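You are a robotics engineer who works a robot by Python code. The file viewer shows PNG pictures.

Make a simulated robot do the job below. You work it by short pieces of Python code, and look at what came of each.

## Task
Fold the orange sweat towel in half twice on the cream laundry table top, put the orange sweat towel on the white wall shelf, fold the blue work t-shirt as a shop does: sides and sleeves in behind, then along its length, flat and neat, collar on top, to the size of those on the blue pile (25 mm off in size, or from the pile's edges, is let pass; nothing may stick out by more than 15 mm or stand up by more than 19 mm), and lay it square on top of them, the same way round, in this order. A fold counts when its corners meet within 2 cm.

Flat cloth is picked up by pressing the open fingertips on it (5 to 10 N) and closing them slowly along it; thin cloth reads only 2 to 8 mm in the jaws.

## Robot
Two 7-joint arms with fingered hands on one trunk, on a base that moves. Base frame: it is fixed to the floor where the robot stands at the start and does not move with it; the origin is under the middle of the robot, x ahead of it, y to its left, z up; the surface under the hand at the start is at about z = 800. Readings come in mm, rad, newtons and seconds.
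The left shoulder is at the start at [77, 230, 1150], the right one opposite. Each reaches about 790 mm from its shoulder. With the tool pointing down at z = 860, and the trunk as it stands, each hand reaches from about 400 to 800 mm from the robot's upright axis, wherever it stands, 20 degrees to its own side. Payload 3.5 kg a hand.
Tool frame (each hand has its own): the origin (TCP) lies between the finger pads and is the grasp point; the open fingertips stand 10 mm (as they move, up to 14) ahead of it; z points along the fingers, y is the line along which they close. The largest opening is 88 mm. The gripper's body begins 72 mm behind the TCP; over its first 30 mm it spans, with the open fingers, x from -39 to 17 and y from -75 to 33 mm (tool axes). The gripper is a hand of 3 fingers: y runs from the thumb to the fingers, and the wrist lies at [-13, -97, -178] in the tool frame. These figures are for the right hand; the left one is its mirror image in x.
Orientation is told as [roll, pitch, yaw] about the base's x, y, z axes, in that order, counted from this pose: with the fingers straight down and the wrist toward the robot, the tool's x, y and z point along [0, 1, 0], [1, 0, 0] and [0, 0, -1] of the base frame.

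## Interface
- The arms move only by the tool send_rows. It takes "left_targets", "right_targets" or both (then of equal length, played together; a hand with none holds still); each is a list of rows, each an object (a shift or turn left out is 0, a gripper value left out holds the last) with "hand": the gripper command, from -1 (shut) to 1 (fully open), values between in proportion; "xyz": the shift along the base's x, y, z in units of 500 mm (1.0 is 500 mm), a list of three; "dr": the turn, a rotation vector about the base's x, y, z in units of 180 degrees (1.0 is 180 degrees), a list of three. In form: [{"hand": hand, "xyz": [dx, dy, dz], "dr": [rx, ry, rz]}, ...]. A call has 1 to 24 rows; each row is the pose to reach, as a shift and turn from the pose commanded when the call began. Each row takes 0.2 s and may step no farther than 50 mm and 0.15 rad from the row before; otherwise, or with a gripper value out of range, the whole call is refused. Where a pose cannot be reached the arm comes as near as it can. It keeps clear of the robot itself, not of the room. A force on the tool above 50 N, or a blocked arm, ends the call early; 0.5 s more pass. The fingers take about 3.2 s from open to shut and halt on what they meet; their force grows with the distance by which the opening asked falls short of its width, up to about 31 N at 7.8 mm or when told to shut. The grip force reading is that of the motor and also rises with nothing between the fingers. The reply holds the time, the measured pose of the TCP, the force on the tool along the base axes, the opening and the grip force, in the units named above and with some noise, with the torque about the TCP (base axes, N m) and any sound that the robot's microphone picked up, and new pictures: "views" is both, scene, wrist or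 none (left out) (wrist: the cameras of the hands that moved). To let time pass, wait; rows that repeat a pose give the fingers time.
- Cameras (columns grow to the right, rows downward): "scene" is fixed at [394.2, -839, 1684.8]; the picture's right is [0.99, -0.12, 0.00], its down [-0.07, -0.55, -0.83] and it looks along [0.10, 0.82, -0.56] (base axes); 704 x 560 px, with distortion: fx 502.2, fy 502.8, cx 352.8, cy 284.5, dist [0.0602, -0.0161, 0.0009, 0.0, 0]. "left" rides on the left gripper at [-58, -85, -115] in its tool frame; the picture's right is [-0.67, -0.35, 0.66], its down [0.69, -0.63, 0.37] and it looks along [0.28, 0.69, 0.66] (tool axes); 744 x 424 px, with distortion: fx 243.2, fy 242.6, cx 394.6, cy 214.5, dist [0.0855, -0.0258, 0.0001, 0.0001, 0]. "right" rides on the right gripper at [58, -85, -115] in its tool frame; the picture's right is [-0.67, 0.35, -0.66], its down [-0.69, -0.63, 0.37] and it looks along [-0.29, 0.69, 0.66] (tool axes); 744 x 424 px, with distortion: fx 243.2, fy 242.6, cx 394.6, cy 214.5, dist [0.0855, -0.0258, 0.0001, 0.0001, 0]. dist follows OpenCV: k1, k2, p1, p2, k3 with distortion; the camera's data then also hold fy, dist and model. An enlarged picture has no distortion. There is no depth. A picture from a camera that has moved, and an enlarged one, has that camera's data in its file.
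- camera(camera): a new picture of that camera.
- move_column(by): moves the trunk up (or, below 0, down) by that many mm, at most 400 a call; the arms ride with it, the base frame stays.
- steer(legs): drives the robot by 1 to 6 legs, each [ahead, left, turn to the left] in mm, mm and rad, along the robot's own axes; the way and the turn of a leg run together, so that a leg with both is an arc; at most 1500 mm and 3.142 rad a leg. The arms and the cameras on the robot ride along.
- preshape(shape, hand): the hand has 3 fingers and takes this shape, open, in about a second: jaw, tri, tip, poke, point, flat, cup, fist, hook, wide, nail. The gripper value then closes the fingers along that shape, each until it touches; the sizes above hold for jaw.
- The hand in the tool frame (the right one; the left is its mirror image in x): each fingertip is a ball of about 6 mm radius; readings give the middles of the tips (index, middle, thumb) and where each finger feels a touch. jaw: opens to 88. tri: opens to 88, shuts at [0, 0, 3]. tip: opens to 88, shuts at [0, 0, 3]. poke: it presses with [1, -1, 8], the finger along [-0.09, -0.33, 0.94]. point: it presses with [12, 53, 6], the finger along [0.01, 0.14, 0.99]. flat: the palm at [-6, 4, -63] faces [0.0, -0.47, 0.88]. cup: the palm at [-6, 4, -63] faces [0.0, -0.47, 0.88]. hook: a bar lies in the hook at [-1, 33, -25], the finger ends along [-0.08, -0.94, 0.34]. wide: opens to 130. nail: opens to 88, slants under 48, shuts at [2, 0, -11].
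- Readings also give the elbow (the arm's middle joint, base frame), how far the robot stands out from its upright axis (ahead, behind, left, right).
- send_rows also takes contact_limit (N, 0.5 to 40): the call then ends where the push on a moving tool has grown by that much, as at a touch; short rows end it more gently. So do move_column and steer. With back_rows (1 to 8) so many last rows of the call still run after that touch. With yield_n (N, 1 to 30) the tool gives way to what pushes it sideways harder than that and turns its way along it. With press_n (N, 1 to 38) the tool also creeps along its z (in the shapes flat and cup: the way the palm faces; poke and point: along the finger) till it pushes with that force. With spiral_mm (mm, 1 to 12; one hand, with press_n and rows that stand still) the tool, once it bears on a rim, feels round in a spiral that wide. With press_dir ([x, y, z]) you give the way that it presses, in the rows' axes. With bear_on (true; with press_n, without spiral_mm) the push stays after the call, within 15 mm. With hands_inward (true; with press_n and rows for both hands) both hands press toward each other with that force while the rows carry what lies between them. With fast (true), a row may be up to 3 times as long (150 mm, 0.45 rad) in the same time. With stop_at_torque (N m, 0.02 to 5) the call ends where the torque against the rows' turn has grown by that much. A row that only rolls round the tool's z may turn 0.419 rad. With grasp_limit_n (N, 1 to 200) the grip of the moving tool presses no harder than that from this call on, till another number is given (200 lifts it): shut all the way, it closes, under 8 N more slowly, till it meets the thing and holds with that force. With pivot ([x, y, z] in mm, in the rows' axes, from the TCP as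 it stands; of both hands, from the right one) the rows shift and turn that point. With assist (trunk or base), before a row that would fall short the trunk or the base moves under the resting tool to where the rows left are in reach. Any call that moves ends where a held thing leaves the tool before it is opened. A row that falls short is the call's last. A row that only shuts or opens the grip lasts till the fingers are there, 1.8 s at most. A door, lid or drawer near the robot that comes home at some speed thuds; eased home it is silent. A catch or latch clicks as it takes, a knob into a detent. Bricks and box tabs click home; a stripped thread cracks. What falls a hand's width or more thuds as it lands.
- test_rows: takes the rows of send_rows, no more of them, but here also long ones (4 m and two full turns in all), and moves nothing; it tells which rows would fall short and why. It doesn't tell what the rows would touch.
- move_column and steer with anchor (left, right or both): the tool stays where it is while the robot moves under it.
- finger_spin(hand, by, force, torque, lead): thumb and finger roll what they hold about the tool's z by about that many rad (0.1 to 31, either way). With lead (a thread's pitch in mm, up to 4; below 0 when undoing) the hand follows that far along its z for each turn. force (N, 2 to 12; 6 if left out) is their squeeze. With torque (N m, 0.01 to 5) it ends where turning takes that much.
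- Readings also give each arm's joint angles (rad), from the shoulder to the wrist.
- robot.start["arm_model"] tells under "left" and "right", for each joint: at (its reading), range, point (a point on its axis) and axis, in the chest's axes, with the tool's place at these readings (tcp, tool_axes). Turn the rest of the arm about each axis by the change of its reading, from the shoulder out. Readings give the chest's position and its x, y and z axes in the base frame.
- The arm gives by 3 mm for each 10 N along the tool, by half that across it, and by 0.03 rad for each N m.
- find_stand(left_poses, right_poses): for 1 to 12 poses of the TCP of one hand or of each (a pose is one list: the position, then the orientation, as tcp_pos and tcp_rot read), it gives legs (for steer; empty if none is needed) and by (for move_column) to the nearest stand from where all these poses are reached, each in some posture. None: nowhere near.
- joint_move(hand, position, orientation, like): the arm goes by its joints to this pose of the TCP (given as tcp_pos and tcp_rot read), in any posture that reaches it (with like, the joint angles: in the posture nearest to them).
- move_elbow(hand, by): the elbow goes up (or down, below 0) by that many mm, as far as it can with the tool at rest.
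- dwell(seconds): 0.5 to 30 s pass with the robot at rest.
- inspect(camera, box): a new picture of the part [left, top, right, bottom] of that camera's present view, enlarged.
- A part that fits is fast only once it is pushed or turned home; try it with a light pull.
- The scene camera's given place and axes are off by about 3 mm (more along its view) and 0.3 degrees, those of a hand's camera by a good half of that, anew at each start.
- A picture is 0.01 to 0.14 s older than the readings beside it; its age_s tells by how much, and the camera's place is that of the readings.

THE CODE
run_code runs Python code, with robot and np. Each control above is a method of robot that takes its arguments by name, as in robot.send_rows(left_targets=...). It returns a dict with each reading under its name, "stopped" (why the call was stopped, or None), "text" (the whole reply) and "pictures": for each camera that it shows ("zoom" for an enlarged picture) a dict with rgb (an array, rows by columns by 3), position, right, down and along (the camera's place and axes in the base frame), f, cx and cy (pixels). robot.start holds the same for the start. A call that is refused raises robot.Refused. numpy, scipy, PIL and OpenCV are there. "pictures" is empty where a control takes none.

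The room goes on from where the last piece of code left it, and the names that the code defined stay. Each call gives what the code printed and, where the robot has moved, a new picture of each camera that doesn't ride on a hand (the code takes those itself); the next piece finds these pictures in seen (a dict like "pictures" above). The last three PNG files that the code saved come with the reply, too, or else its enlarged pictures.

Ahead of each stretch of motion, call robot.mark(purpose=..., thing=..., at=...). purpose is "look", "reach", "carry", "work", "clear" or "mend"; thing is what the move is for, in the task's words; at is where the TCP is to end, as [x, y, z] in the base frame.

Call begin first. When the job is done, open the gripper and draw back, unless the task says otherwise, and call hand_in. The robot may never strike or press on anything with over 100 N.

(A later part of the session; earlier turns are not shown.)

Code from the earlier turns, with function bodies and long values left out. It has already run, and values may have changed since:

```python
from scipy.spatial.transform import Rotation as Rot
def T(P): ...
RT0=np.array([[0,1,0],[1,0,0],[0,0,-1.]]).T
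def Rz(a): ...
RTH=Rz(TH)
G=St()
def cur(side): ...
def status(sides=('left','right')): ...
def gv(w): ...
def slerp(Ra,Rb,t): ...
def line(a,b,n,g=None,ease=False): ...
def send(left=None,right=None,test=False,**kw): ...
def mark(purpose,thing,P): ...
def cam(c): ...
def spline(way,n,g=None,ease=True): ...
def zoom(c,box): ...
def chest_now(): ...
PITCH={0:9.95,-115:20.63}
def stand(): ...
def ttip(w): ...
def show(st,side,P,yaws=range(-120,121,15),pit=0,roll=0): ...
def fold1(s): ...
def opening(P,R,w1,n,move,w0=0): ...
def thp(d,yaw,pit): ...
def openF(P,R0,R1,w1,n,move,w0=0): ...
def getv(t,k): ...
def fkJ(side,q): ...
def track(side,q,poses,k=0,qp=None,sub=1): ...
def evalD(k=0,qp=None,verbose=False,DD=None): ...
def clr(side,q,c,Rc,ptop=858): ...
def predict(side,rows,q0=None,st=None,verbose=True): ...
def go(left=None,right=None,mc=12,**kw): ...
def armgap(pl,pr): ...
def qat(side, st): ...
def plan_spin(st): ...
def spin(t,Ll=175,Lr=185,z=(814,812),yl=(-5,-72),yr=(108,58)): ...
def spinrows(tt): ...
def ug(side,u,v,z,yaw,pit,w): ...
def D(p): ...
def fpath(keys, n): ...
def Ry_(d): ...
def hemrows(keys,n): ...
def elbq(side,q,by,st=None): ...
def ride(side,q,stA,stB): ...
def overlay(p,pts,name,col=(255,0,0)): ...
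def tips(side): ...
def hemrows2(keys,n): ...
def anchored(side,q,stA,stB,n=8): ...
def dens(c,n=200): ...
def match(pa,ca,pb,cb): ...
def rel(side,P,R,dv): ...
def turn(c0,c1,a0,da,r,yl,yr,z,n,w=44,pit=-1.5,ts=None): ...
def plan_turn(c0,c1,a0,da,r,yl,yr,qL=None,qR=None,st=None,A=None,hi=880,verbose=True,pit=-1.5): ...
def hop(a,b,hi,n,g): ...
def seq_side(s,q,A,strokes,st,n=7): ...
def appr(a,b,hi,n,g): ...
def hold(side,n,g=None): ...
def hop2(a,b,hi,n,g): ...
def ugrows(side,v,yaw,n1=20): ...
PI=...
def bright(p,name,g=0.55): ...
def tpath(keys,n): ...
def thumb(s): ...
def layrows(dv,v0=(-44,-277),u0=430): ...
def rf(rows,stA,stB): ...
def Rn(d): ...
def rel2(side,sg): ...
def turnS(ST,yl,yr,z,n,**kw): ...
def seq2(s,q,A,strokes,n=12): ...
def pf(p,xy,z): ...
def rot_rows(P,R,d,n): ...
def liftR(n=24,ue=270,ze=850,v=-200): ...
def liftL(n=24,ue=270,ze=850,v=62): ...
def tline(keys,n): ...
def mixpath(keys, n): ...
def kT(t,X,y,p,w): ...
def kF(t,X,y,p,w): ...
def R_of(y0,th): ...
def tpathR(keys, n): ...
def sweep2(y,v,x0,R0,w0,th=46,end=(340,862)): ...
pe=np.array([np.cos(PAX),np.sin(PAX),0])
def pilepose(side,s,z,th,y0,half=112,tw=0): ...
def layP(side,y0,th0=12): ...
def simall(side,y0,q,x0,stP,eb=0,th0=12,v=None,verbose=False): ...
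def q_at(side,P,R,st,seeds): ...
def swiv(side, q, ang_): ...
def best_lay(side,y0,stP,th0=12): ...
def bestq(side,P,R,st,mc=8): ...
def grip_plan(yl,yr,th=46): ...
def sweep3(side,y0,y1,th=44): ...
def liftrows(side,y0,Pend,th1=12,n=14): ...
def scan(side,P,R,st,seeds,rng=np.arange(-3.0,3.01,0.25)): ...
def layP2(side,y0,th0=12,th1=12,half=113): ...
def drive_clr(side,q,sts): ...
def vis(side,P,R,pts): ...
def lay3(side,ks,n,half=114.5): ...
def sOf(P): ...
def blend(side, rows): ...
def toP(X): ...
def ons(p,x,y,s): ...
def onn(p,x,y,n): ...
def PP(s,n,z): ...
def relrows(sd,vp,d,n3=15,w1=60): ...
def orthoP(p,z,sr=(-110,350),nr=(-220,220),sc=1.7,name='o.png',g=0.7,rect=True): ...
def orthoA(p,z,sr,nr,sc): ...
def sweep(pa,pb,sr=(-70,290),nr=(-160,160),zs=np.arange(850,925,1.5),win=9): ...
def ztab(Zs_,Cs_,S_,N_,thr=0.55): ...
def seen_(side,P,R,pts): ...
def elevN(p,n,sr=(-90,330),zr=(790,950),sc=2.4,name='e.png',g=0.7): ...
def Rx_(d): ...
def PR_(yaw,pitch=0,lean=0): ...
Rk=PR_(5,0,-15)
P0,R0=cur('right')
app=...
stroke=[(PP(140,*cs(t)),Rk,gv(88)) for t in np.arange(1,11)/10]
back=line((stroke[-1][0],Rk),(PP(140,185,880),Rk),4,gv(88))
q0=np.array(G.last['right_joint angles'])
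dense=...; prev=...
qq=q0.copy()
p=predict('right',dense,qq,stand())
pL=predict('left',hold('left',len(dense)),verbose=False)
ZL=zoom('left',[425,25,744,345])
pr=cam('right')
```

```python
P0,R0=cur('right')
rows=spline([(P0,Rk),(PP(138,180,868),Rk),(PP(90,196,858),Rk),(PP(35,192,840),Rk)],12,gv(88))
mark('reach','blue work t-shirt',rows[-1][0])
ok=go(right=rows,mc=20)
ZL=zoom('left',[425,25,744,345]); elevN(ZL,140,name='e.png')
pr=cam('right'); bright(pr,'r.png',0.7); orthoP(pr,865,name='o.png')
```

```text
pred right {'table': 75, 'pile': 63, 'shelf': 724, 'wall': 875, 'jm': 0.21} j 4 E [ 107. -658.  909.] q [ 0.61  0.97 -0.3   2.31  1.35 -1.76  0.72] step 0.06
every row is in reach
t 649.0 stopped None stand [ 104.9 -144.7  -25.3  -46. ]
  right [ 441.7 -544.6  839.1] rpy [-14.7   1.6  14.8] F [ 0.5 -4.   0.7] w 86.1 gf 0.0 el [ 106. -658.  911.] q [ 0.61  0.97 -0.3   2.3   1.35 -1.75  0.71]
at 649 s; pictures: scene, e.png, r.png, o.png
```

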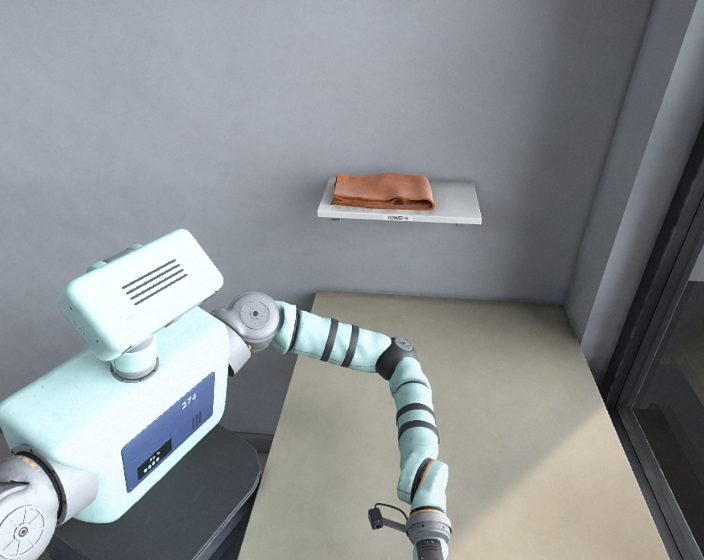

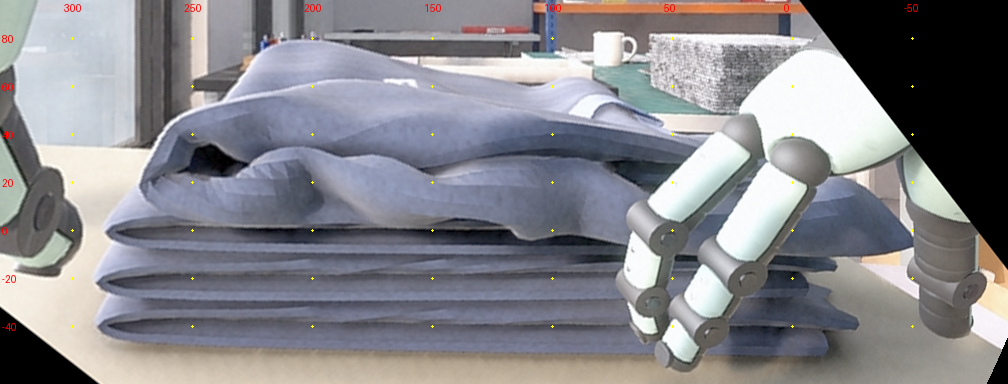

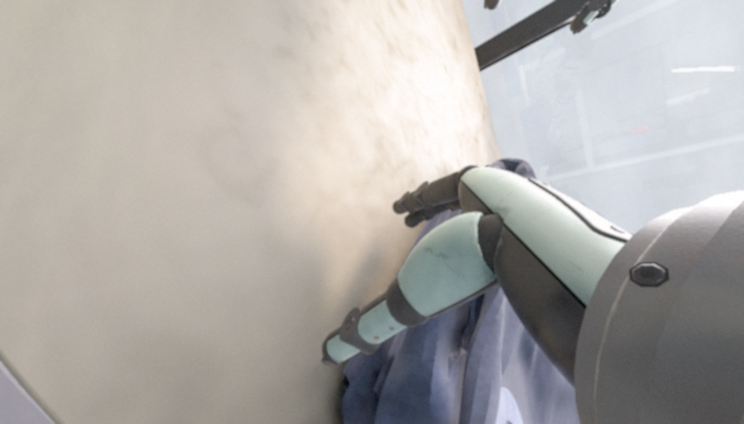

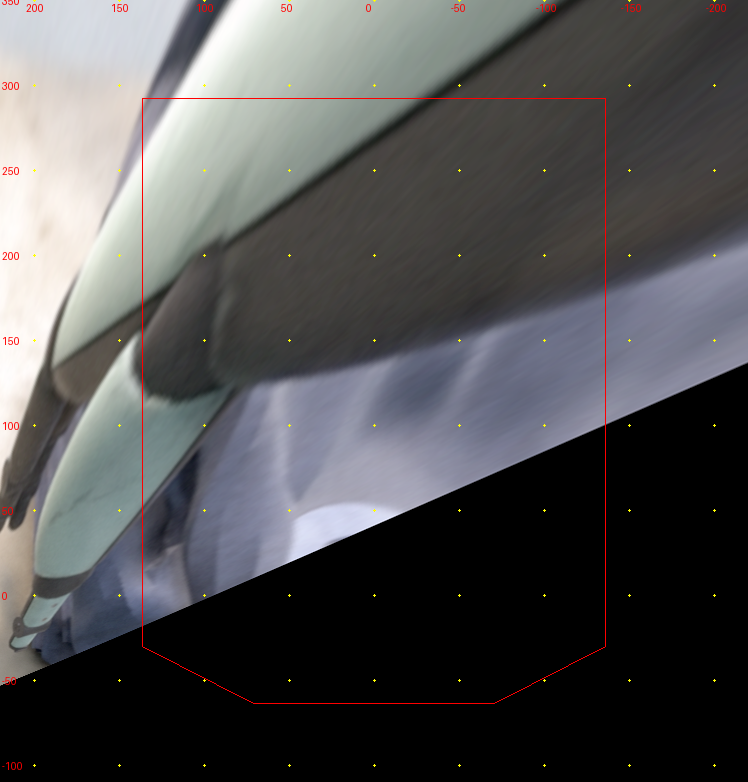

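```python
ks=np.array([(0,192,840),(0.2,178,839),(0.6,153,862),(1,131,868)]); cs=PI(ks[:,0],ks[:,1:])
stroke=[(PP(35,*cs(t)),Rk,gv(88)) for t in np.arange(1,13)/12]
stroke+=[stroke[-1]]
stroke+=spline([(stroke[-1][0],Rk),(PP(35,165,872),Rk),(PP(25,185,905),Rk),(PP(10,150,985),PR_(5,0,-5))],10,gv(88))
mark('work','blue work t-shirt',stroke[11][0])
ok=go(right=stroke,mc=20)
ZL=zoom('left',[425,25,744,345]); elevN(ZL,140,name='e.png')
pr=cam('right'); bright(pr,'r.png',0.7); orthoP(pr,870,name='o.png'); print(toP(T(pr['position'])))
```

```text
pred right {'table': 114, 'pile': 102, 'shelf': 725, 'wall': 875, 'jm': 0.18} j 4 E [ 101. -699. 1016.] q [ 0.82  1.28 -0.05  2.14  2.03 -1.81  0.71] step 0.09
every row is in reach
t 654.0 stopped None stand [ 104.9 -144.7  -25.3  -46. ]
  right [ 425.  -588.8  985.4] rpy [-4.8  0.4 15. ] F [ 0.  -2.3 -0.3] w 86.1 gf 0.1 el [  99. -698. 1018.] q [ 0.82  1.28 -0.05  2.14  2.03 -1.81  0.72]
[ -78.9  210.6 1095.9]
at 654 s; pictures: scene, e.png, r.png, o.png
```

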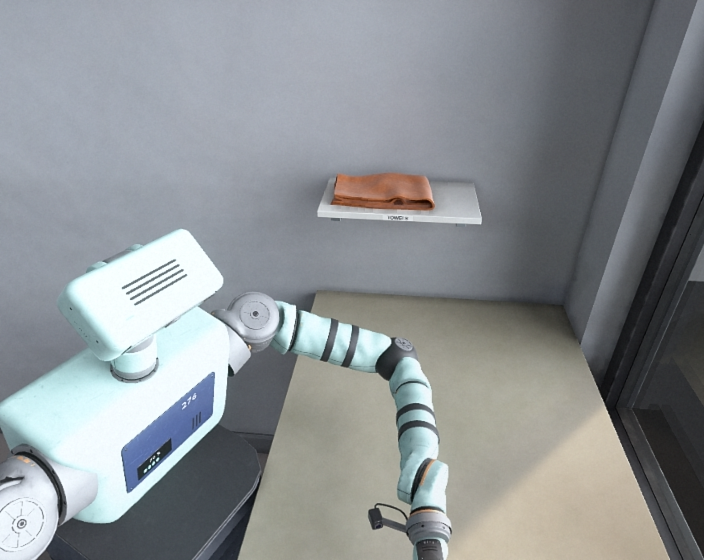

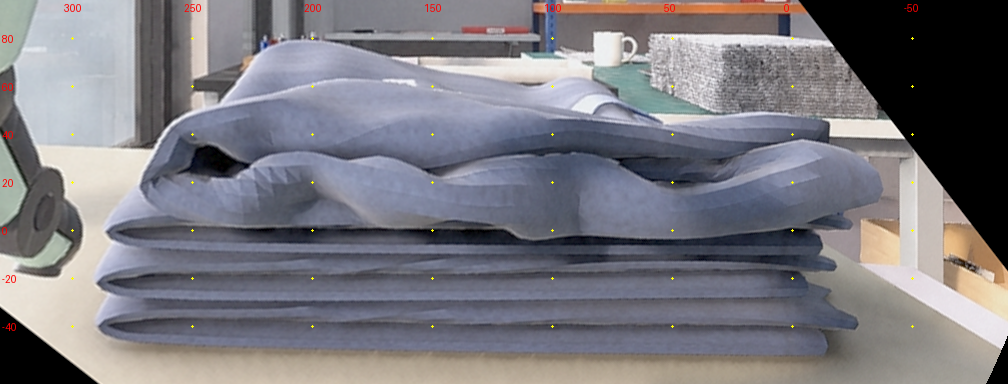

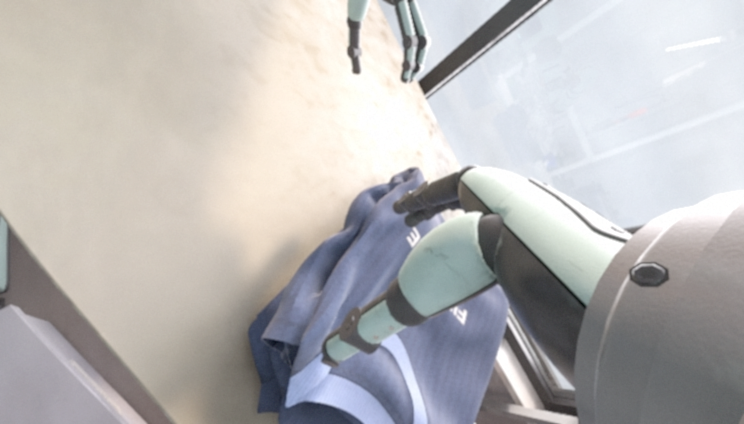

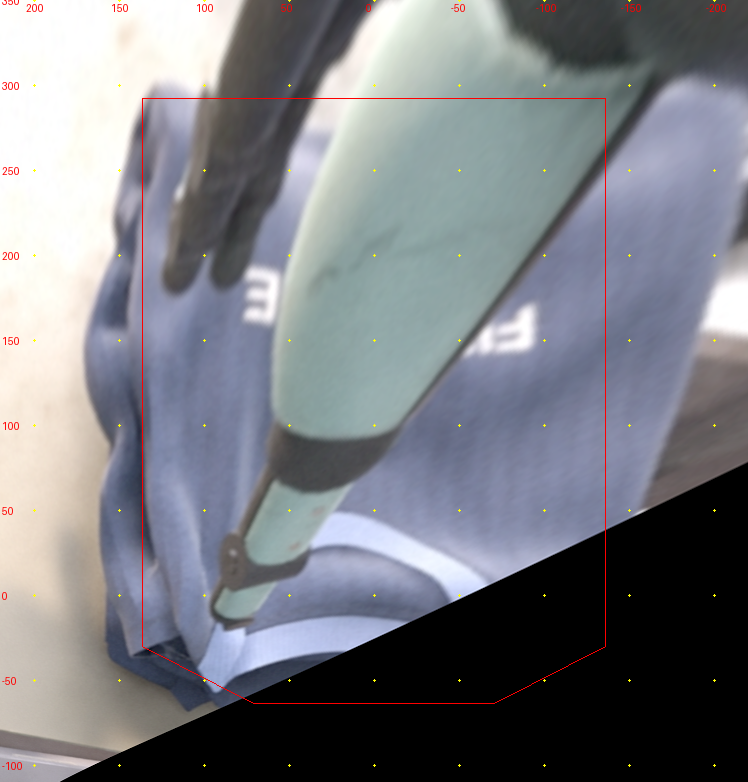

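```python
print(PITCH); print(G.last['trunk travel left (down, up)'],G.last['chest position'])
def posev(P,R):
    Pb=RTH@P; Rb=RTH@R; return [float(x) for x in np.r_[Pb,Rot.from_matrix(Rb@RT0.T).as_euler('xyz')]]
print(posev(*cur('right')),G.last['right_tcp_pos'],G.last['right_tcp_rot'])
rp=[(PP(150,-185,840),PR_(-5,0,10)),(PP(60,-185,840),PR_(-5,0,10)),(PP(150,-135,868),PR_(-5,0,10)),(PP(100,-240,930),PR_(20,-35))]
lp=[(PP(235,150,866),PR_(-90,-58))]
for rr in (rp[:3],rp):
    r=robot.find_stand(right_poses=[posev(*x) for x in rr]); print(r['text'][:400])
r=robot.find_stand(right_poses=[posev(*x) for x in rp[:3]],left_poses=[posev(*x) for x in lp]); print(r['text'][:400])
```

```text
{0: 9.95, -115: 20.63}
[-155.0, 300.0] [104.3, -190.9, 1072.2]
[281.69999999999993, -669.2999999999998, 985.4, -0.084, 0.007000000000000117, 0.03500000000000002] [281.7, -669.3, 985.4] [-0.084, 0.007, 0.035]
legs: None
by: None
legs: None
by: None
legs: None
by: None
at 654 s; pictures: scene
```

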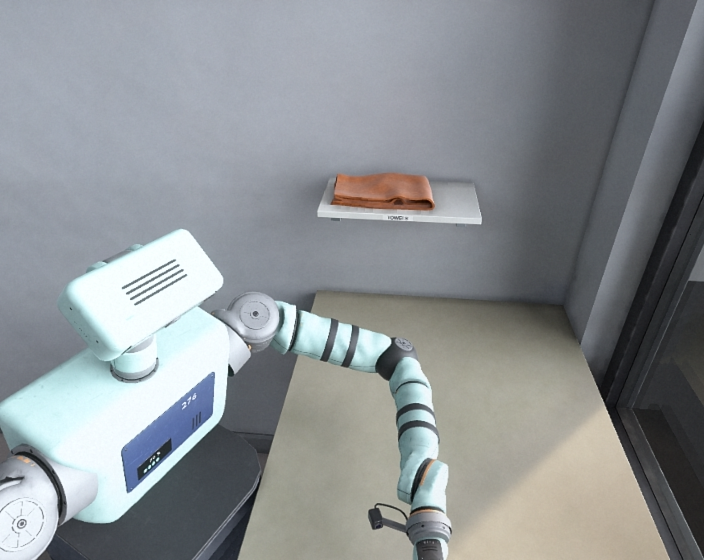

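```python
def stand_of(r):
    legs=r.get('legs'); by=r.get('by')
    if legs is None: return None
    u,v,h,dz=stand(); P=np.array([u,v,0.])
    for a,b,t in legs:
        M=np.eye(2) if abs(t)<1e-4 else np.array([[np.sin(t),-(1-np.cos(t))],[1-np.cos(t),np.sin(t)]])/t
        P=P+Rz(np.radians(h))@np.r_[M@np.array([a,b]),0]; h+=np.degrees(t)
    return np.round([P[0],P[1],h,dz+(by or 0)]).tolist(),legs
for nm,ps_ in {'rake s60 lean0':[(PP(60,-175,845),PR_(-5,0,0))],'rake s150 lean0':[(PP(150,-175,845),PR_(-5,0,0))],'rake s150 lean-15':[(PP(150,-175,845),PR_(-5,0,-15))],
  'pull s150':[(PP(150,-125,845),PR_(-90,0,0))],'pull s230':[(PP(230,-125,845),PR_(-90,0,0))],'yaw-45 s200':[(PP(200,-175,845),PR_(-45,-10,0))],'far':[(PP(420,0,900),PR_(-45,-10,0))]}.items():
    r=robot.find_stand(right_poses=[posev(*x) for x in ps_]); P,R=ps_[0]; w=P+R@np.array([-13,-97,-178.])
    c,Rc=chest_now(); S=c+Rc@fkJ('right',np.zeros(7))[3][1]
    print(nm,stand_of(r),'wrist',np.round(w),'dist now',round(np.linalg.norm(w-S)))
print(np.round(S))
```

```text
rake s60 lean0 ([173.0, -177.0, -10.0, -46.0], [[75.0, 0.0, 0.0], [0.0, 0.0, 0.262]]) wrist [ 435. -922. 1023.] dist now 638
rake s150 lean0 ([173.0, -177.0, 5.0, -46.0], [[75.0, 0.0, 0.0], [0.0, 0.0, 0.524]]) wrist [ 524. -906. 1023.] dist now 680
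rake s150 lean-15 ([173.0, -177.0, 5.0, -46.0], [[75.0, 0.0, 0.0], [0.0, 0.0, 0.524]]) wrist [ 516. -861. 1018.] dist now 642
pull s150 ([173.0, -177.0, -10.0, -46.0], [[75.0, 0.0, 0.0], [0.0, 0.0, 0.262]]) wrist [ 581. -742. 1023.] dist now 614
pull s230 ([173.0, -177.0, 5.0, -46.0], [[75.0, 0.0, 0.0], [0.0, 0.0, 0.524]]) wrist [ 660. -728. 1023.] dist now 673
yaw-45 s200 ([173.0, -177.0, 5.0, -46.0], [[75.0, 0.0, 0.0], [0.0, 0.0, 0.524]]) wrist [ 557. -814. 1003.] dist now 641
far ([173.0, -177.0, 5.0, -46.0], [[75.0, 0.0, 0.0], [0.0, 0.0, 0.524]]) wrist [ 744. -604. 1058.] dist now 700
[  75. -396. 1064.]
at 654 s; pictures: scene
```

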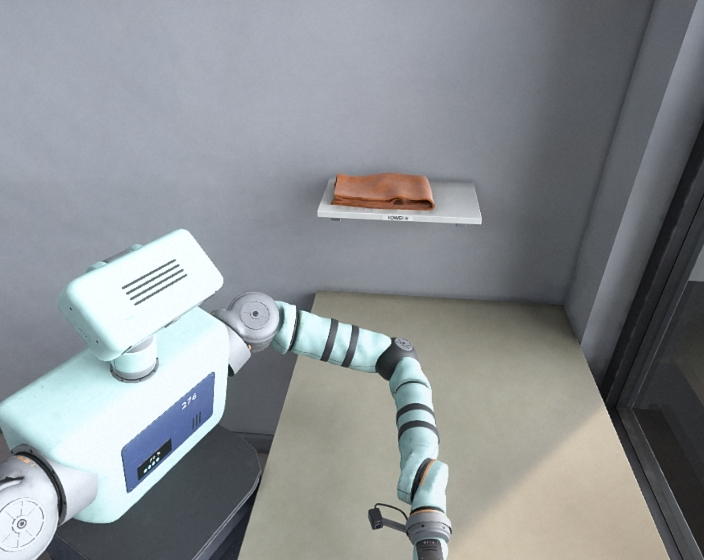

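```python
Rv=PR_(0,0,0); P0,R0=cur('right')
rows=spline([(P0,R0),(PP(120,50,975),slerp(R0,Rv,0.7)),(PP(178,2,925),Rv),(PP(180,0,878),Rv)],15,gv(88))
mark('reach','blue work t-shirt',rows[-1][0])
ok=go(right=rows,mc=20)
ZLa=zoom('left',[425,25,744,345]); elevN(ZLa,140,name='e0.png')
mark('work','blue work t-shirt',PP(189,0,870))
send(right=hold('right',8),press_n=8); status(['right']); print(toP(cur('right')[0]))
ZLb=zoom('left',[425,25,744,345]); elevN(ZLb,140,name='e1.png')
```

```text
pred right {'table': 99, 'pile': 81, 'shelf': 723, 'wall': 877, 'jm': 0.44} j 4 E [ 265. -635.  980.] q [ 1.22  0.75 -0.26  1.01  1.57 -1.59  0.02] step 0.13
every row is in reach
t 657.6 stopped None stand [ 104.9 -144.7  -25.3  -46. ]
  right [ 618.7 -707.9  877.3] rpy [-0.2  0.1 10. ] F [ 0.2 -2.   0.3] w 86.1 gf 0.0 el [ 263. -634.  982.] q [ 1.22  0.76 -0.28  1.01  1.57 -1.58  0.02]
t 659.7 stopped None stand [ 104.9 -144.7  -25.3  -46. ]
  right [ 619.  -707.   871.2] rpy [-0.4 -0.4  9.9] F [-2.  -3.1  9. ] w 87.0 gf 0.0 el [ 262. -633.  978.] q [ 1.2   0.75 -0.27  1.01  1.56 -1.56 -0.  ]
[180.8   0.1 871.2]
at 660 s; pictures: scene, e0.png, e1.png
```

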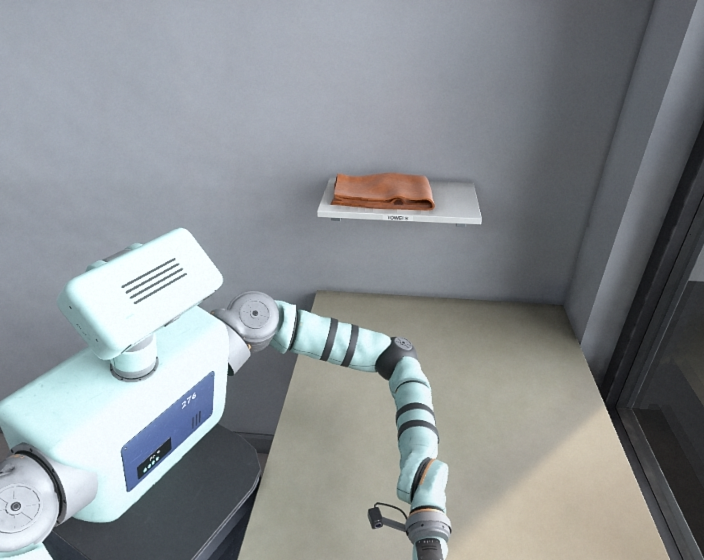

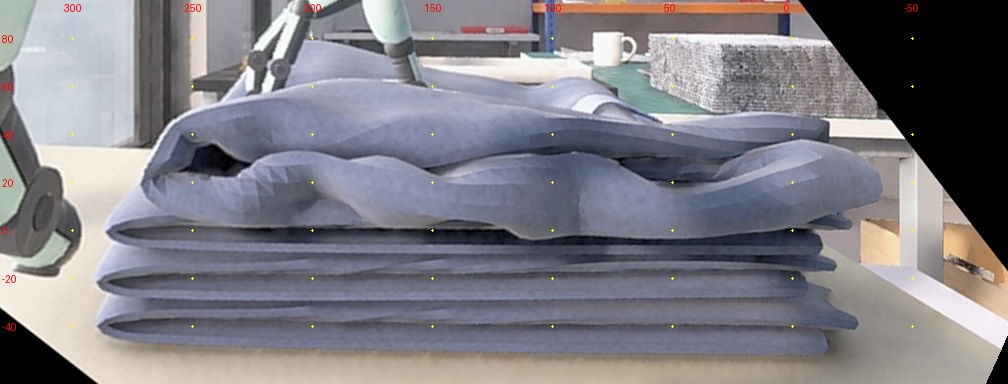

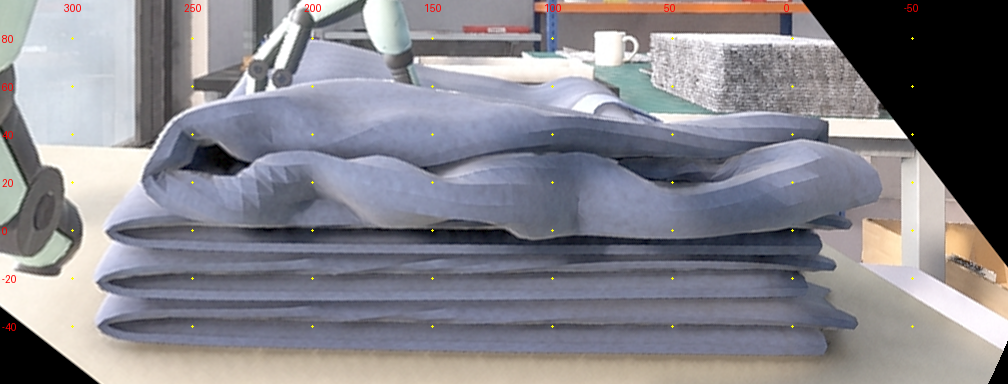

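```python
P0,R0=cur('right')
rows=line((P0,R0),(P0+pe*10,R0),6,gv(88))
send(right=rows,press_n=8); status(['right']); print(toP(cur('right')[0]))
ZLc=zoom('left',[425,25,744,345]); elevN(ZLc,140,name='e2.png')
pr=cam('right'); bright(pr,'r.png',0.7)
```

```text
t 661.6 stopped None stand [ 104.8 -144.7  -25.3  -46. ]
  right [ 627.8 -705.8  871.3] rpy [-0.4 -0.7  9.8] F [-6.  -3.1  7.3] w 86.1 gf 0.1 el [ 271. -628.  982.] q [ 1.23  0.73 -0.28  0.96  1.54 -1.54 -0.03]
[189.6  -0.2 871.3]
at 662 s; pictures: scene, e2.png, r.png
```

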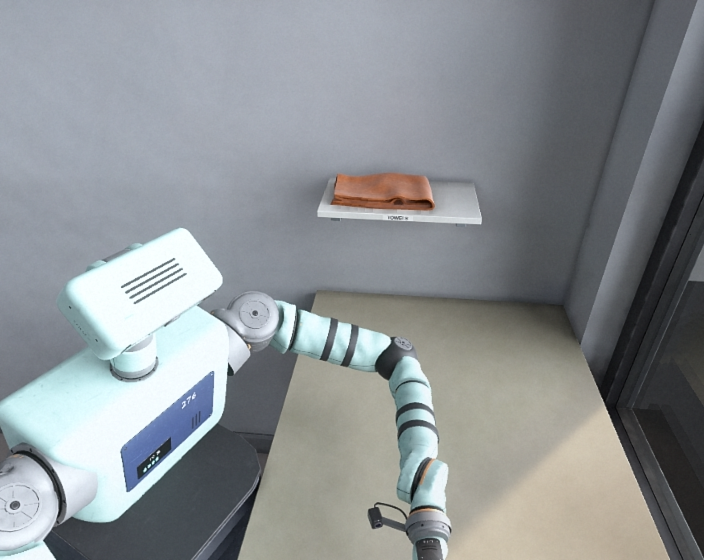

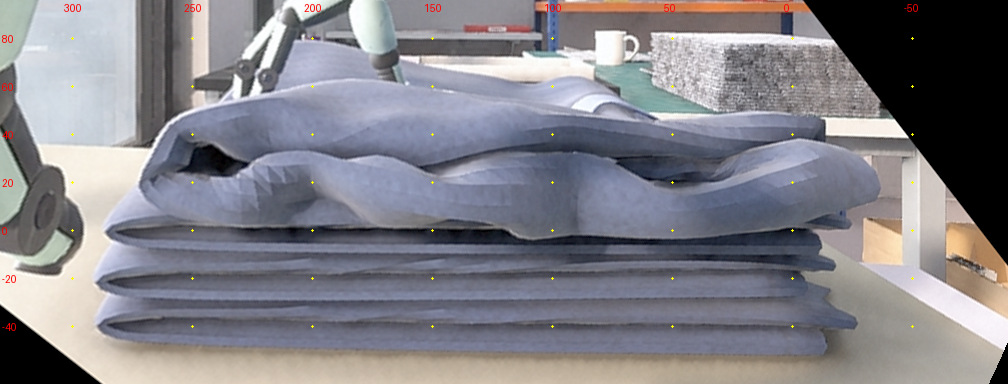

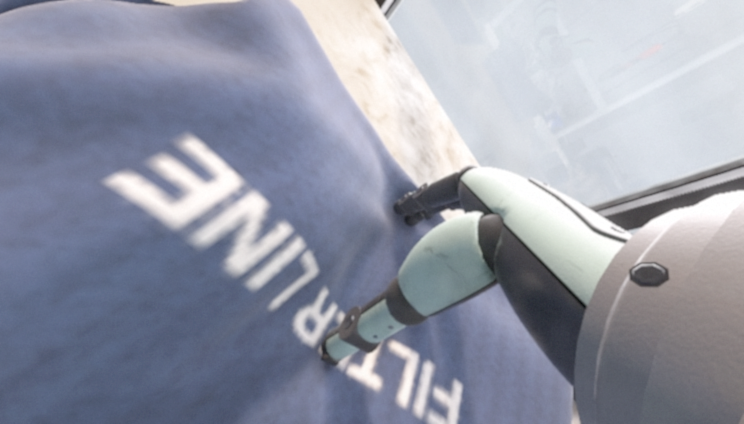

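```python
zr0=zoom('right',[180,150,500,424]); bright(zr0,'a.png',0.7)
P0,R0=cur('right')
rows=line((P0,R0),(P0+pe*9,R0),6,gv(88))
send(right=rows,press_n=8); status(['right']); print(toP(cur('right')[0]))
ZLd=zoom('left',[425,25,744,345]); elevN(ZLd,140,name='e2.png')
zr1=zoom('right',[180,150,500,424]); bright(zr1,'b.png',0.7)
```

```text
t 663.7 stopped None stand [ 104.9 -144.7  -25.3  -46. ]
  right [ 637.  -703.9  871. ] rpy [-0.4 -0.7  9.9] F [-4.9 -4.   7.8] w 84.3 gf 0.0 el [ 280. -623.  987.] q [ 1.26  0.71 -0.29  0.9   1.53 -1.52 -0.05]
[199.    0.1 871. ]
at 664 s; pictures: scene, a.png, e2.png, b.png
```

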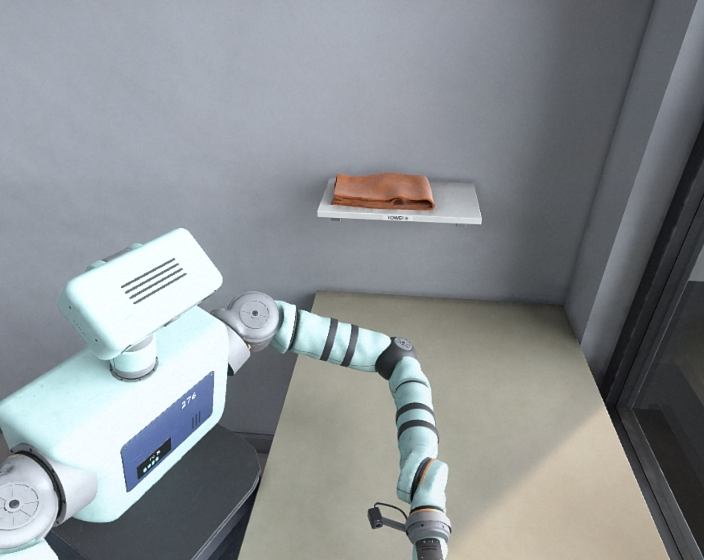

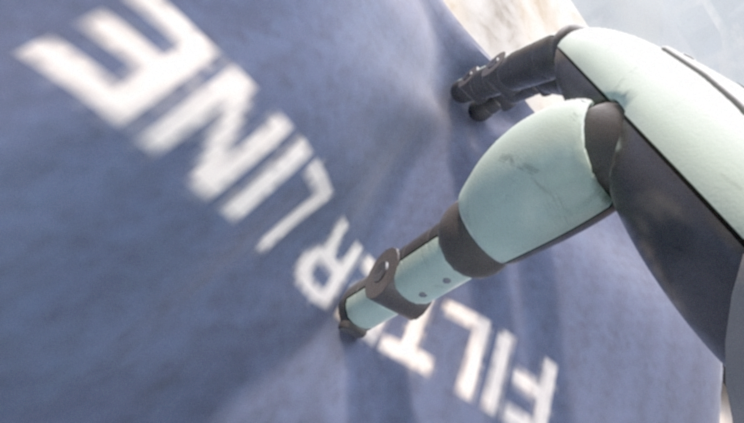

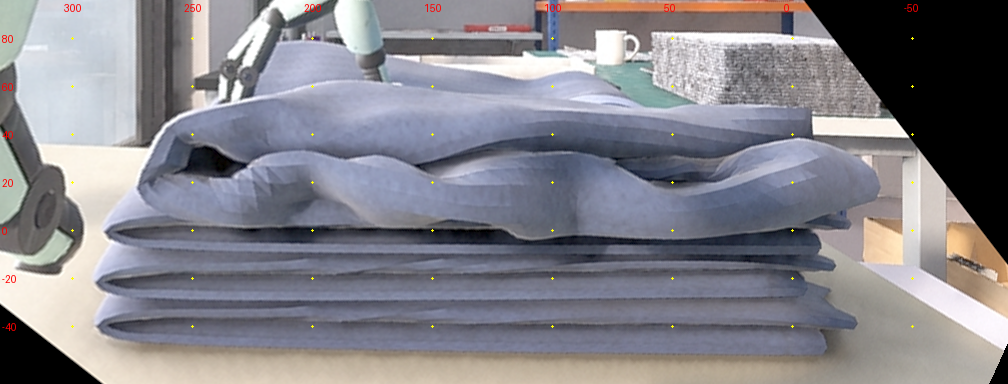

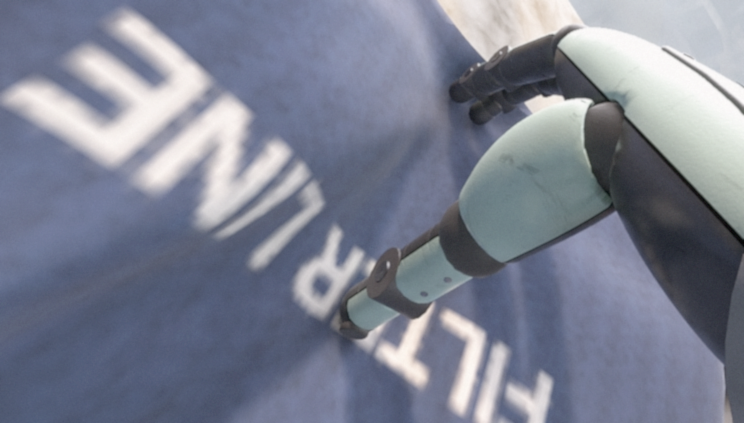

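```python
P0,R0=cur('right')
mark('mend','blue work t-shirt',P0-pe*20)
send(right=line((P0,R0),(P0-pe*20,R0),9,gv(88)),press_n=8); status(['right']); print(toP(cur('right')[0]))
Rn=PR_(0,0,-18); P0,R0=cur('right')
rows=spline([(P0,Rv),(PP(183,0,900),Rv),(PP(225,3,915),slerp(Rv,Rn,0.7)),(PP(257,0,892),Rn)],12)
rows=[(r_[0],r_[1],gv(88-42*min(1,max(0,(i-1)/9)))) for i,r_ in enumerate(rows)]
ext=line((PP(257,0,868),Rn),(PP(298,0,880),Rn),4)
predict('right',rows+ext); send(right=rows+line(rows[-1][:2],ext[-1][:2],4,-1),test=True)
mark('reach','blue work t-shirt',rows[-1][0])
ok=go(right=rows,mc=20)
ZLe=zoom('left',[425,25,744,345]); elevN(ZLe,140,name='e2.png')
pr=cam('right'); bright(pr,'r.png',0.7)
```

```text
t 666.4 stopped None stand [ 104.9 -144.7  -25.3  -46. ]
  right [ 619.5 -706.4  870.7] rpy [-0.4 -0.6 10. ] F [ 4.3 -1.3  8. ] w 77.1 gf 0.2 el [ 261. -633.  977.] q [ 1.2   0.76 -0.27  1.02  1.56 -1.55 -0.  ]
[181.3   0.7 870.7]
 pred right {'table': 103, 'pile': 85, 'shelf': 719, 'wall': 875, 'jm': 0.05} j 4 E [ 377. -523. 1080.] q [ 1.71  0.4  -0.45  0.09  1.2  -1.02 -0.5 ] step 0.42
right hand would fall short: row 16 (row 16: the arm is stretched; short by 4.0 mm and 0.0 rad; the last pose is in reach with the trunk moved by -100.0 mm; with assist the robot looks for a place from which the rows are in reach)
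 pred right {'table': 103, 'pile': 85, 'shelf': 721, 'wall': 876, 'jm': 0.81} j 4 E [ 317. -598. 1008.] q [ 1.39  0.62 -0.44  0.85  1.21 -1.35 -0.07] step 0.05
every row is in reach
t 669.7 stopped None stand [ 104.9 -144.7  -25.3  -46. ]
  right [ 692.2 -694.8  887.1] rpy [-17.7   0.6   9.9] F [ 0.1 -1.1  1.4] w 46.8 gf 0.0 el [ 314. -598. 1005.] q [ 1.39  0.62 -0.44  0.85  1.21 -1.36 -0.06]
at 670 s; pictures: scene, e2.png, r.png
```

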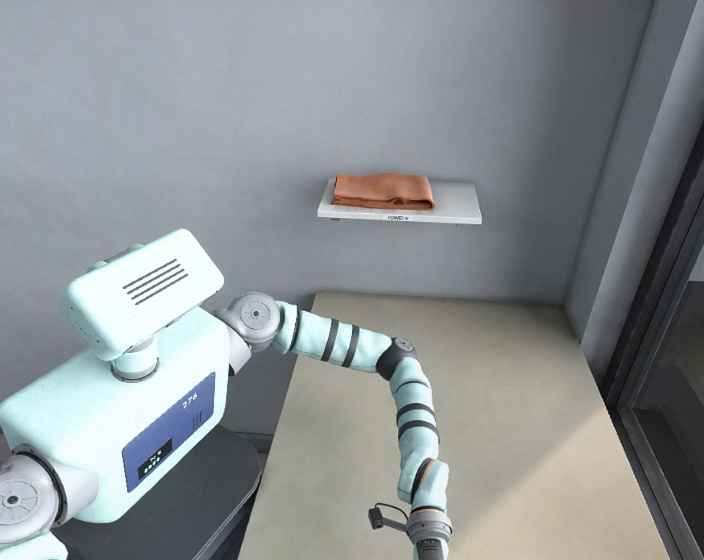

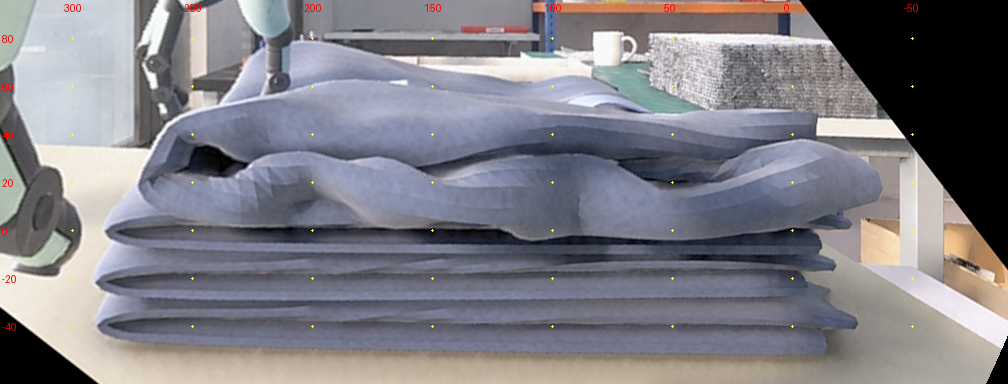

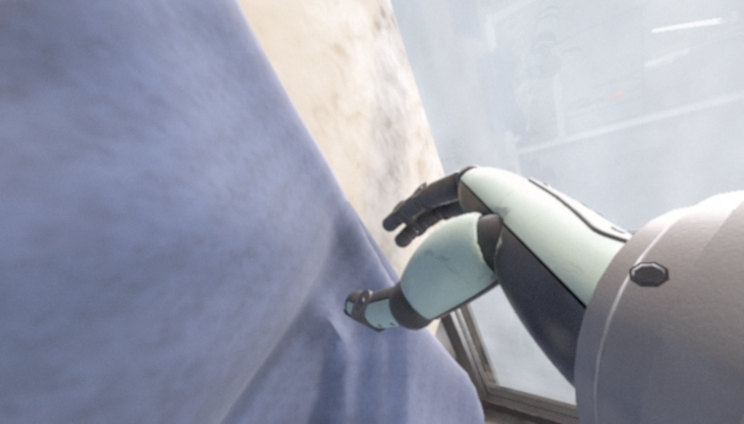

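```python
zr0=zoom('right',[300,170,480,370]); bright(zr0,'a.png',0.6)
pts=[PP(s,n,z) for s,z in ((287,848),(262,872)) for n in (-40,0,40)]
overlay(zr0,pts,'b.png')
print([toP(x) for x in tips('right')], toP(T(zr0['position'])))
```

```text
[array([284.4,   3.2, 882.4]), array([284.4, -10.1, 886.7]), array([224.6,  -1.4, 884.5])] [171.7  90.3 980.1]
at 670 s; pictures: a.png, b.png
```

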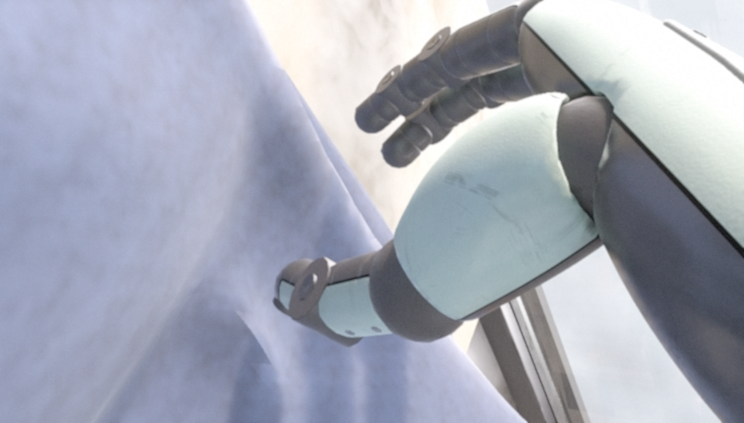

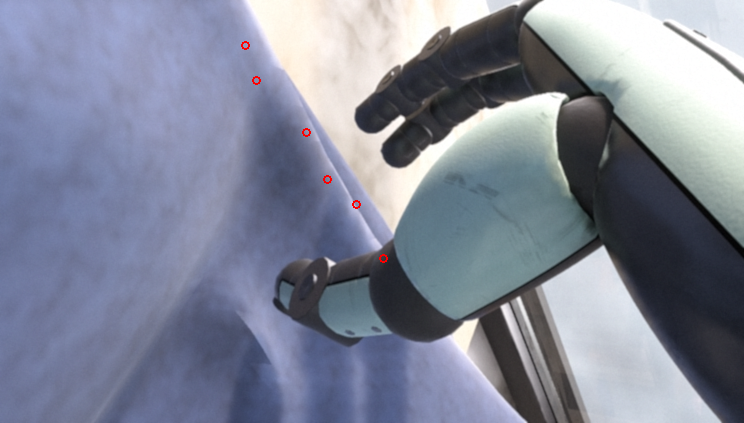

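```python
P0,R0=cur('right')
P1=PP(257,0,872.5)
send(right=line((P0,R0),(P1,Rn),3,gv(46))); 
send(right=hold('right',4),press_n=5,press_dir=[0,0,-1]); status(['right']); print(toP(cur('right')[0]))
P0,R0=cur('right'); t0=P0+R0@ttip(46)
rows=tpathR([(0,t0,R0,46),(1,t0+pe*2,R0,2)],10); rows+=[(rows[-1][0],R0,-1)]*3
send(right=rows,press_n=4,press_dir=[0,0,-1],grasp_limit_n=12); status(['right']); print(toP(cur('right')[0]))
zr0=zoom('right',[280,130,500,370]); bright(zr0,'a.png',0.6)
ZLe=zoom('left',[425,25,744,345]); elevN(ZLe,140,name='e2.png')
```

```text
t 672.5 stopped None stand [ 104.9 -144.7  -25.3  -46. ]
  right [ 693.4 -693.1  871.8] rpy [-18.2  -0.1   9.9] F [-0.2 -2.9  4.1] w 46.5 gf 0.1 el [ 311. -597.  995.] q [ 1.35  0.61 -0.44  0.87  1.18 -1.31 -0.08]
[256.4   0.9 871.8]
t 675.7 stopped None stand [ 104.9 -144.7  -25.3  -46. ]
  right [ 673.7 -696.5  871.2] rpy [-18.2  -0.3   9.9] F [ 2.3 -3.6  5. ] w 8.4 gf 12.1 el [ 292. -612.  982.] q [ 1.28  0.67 -0.43  1.01  1.21 -1.35 -0.02]
[236.5   1.  871.2]
at 676 s; pictures: scene, a.png, e2.png
```

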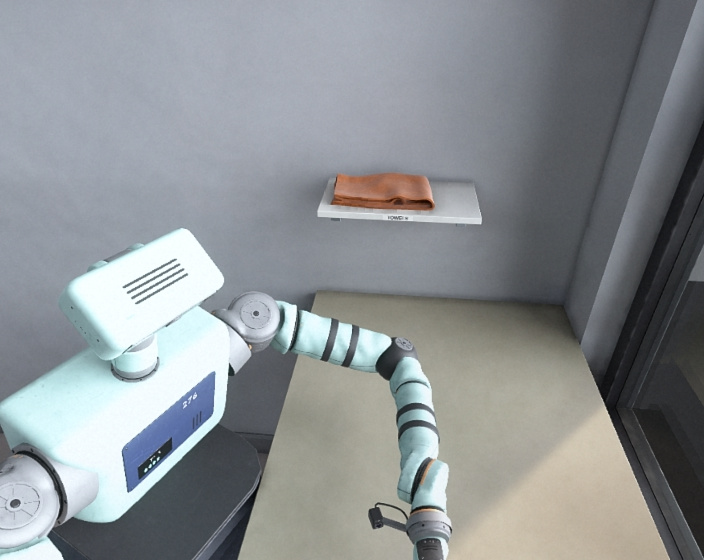

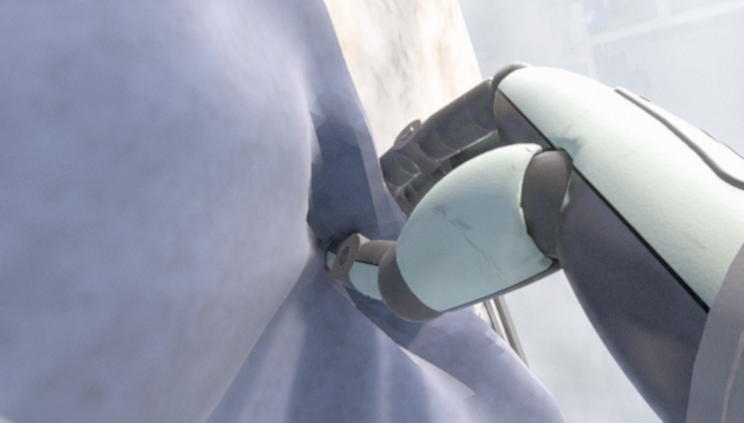

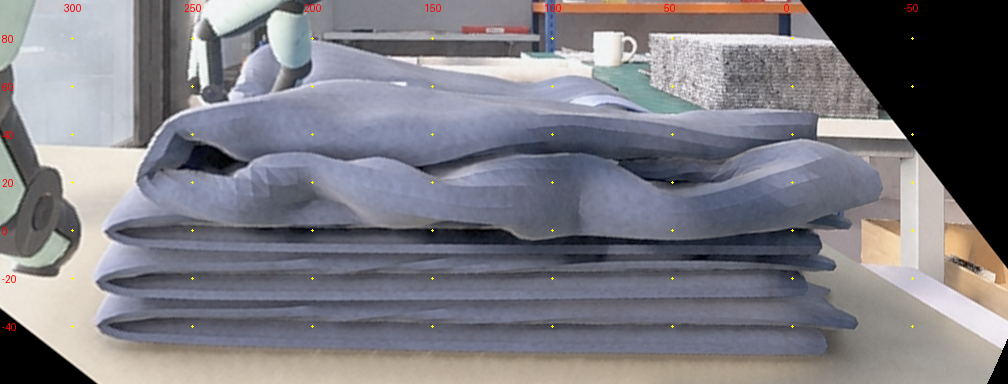

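```python
P0,R0=cur('right'); Rn2=PR_(0,-14,-18)
rows=spline([(P0,R0),(PP(243,0,881),slerp(R0,Rn2,0.2)),(PP(278,0,884),Rn2)],10,-1)
mark('work','blue work t-shirt',PP(292,0,884))
ok=go(right=rows,mc=20); print(toP(cur('right')[0]))
ZLe=zoom('left',[425,25,744,345]); elevN(ZLe,140,name='e2.png')
pr=cam('right'); bright(pr,'r.png',0.7)
```

```text
pred right {'table': 86, 'pile': 64, 'shelf': 722, 'wall': 876, 'jm': 0.88} j 4 E [ 300. -604.  977.] q [ 1.28  0.62 -0.36  0.92  1.22 -1.07 -0.27] step 0.04
every row is in reach
t 677.9 stopped None stand [ 104.9 -144.7  -25.3  -46. ]
  right [ 714.2 -691.1  882.9] rpy [-18.6 -13.3  14.3] F [ 0.1 -1.6 -0.7] w 8.1 gf 12.0 el [ 297. -604.  976.] q [ 1.27  0.62 -0.36  0.93  1.21 -1.07 -0.26]
[277.2  -0.7 882.9]
at 678 s; pictures: scene, e2.png, r.png
```

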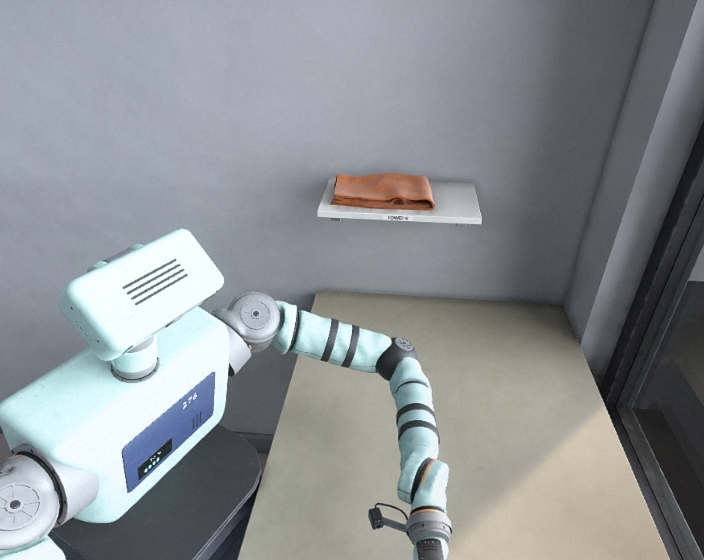

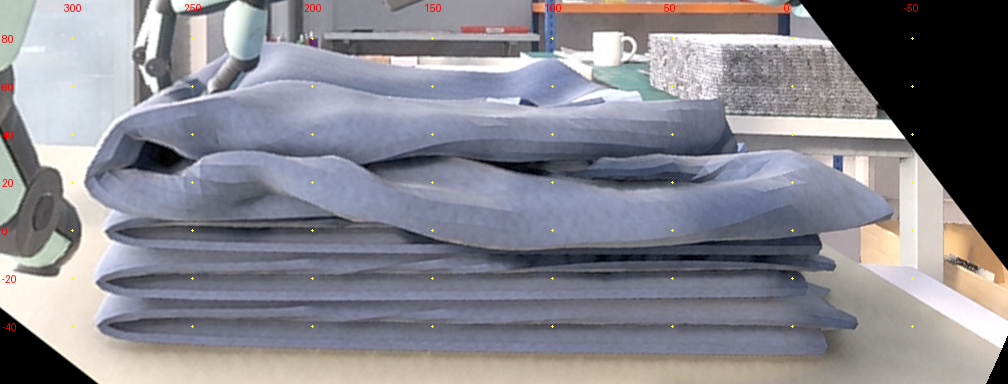

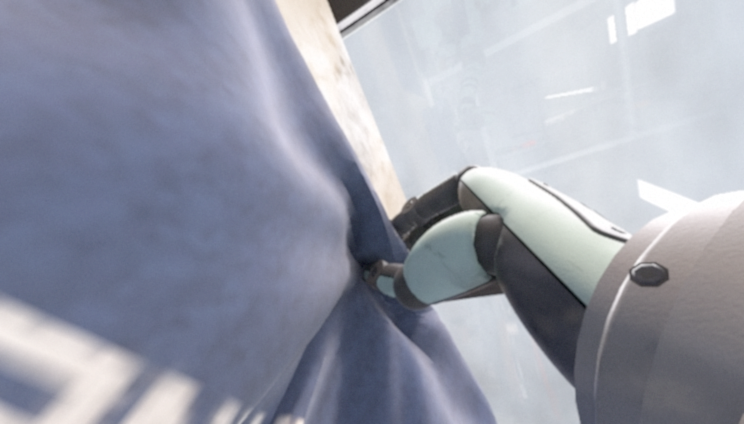

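```python
P0,R0=cur('right'); Rn3=PR_(0,-26,-18)
rows=spline([(P0,R0),(PP(298,0,897),Rn3)],7,-1)
ok=go(right=rows,mc=20); print(toP(cur('right')[0]))
ZLe=zoom('left',[405,25,744,365]); elevN(ZLe,140,sr=(-70,350),name='e2.png')
pr=cam('right'); bright(pr,'r.png',0.7)
```

```text
pred right {'table': 75, 'pile': 51, 'shelf': 722, 'wall': 877, 'jm': 0.87} j 4 E [ 297. -601.  965.] q [ 1.24  0.6  -0.28  0.9   1.31 -0.87 -0.51] step 0.04
every row is in reach
t 680.0 stopped None stand [ 104.9 -144.7  -25.3  -46. ]
  right [ 735.  -686.9  896. ] rpy [-19.5 -24.6  18.4] F [-3.3 -1.9 -0.6] w 7.5 gf 11.8 el [ 296. -600.  966.] q [ 1.24  0.59 -0.28  0.89  1.32 -0.87 -0.52]
[298.4  -0.2 896. ]
at 680 s; pictures: scene, e2.png, r.png
```

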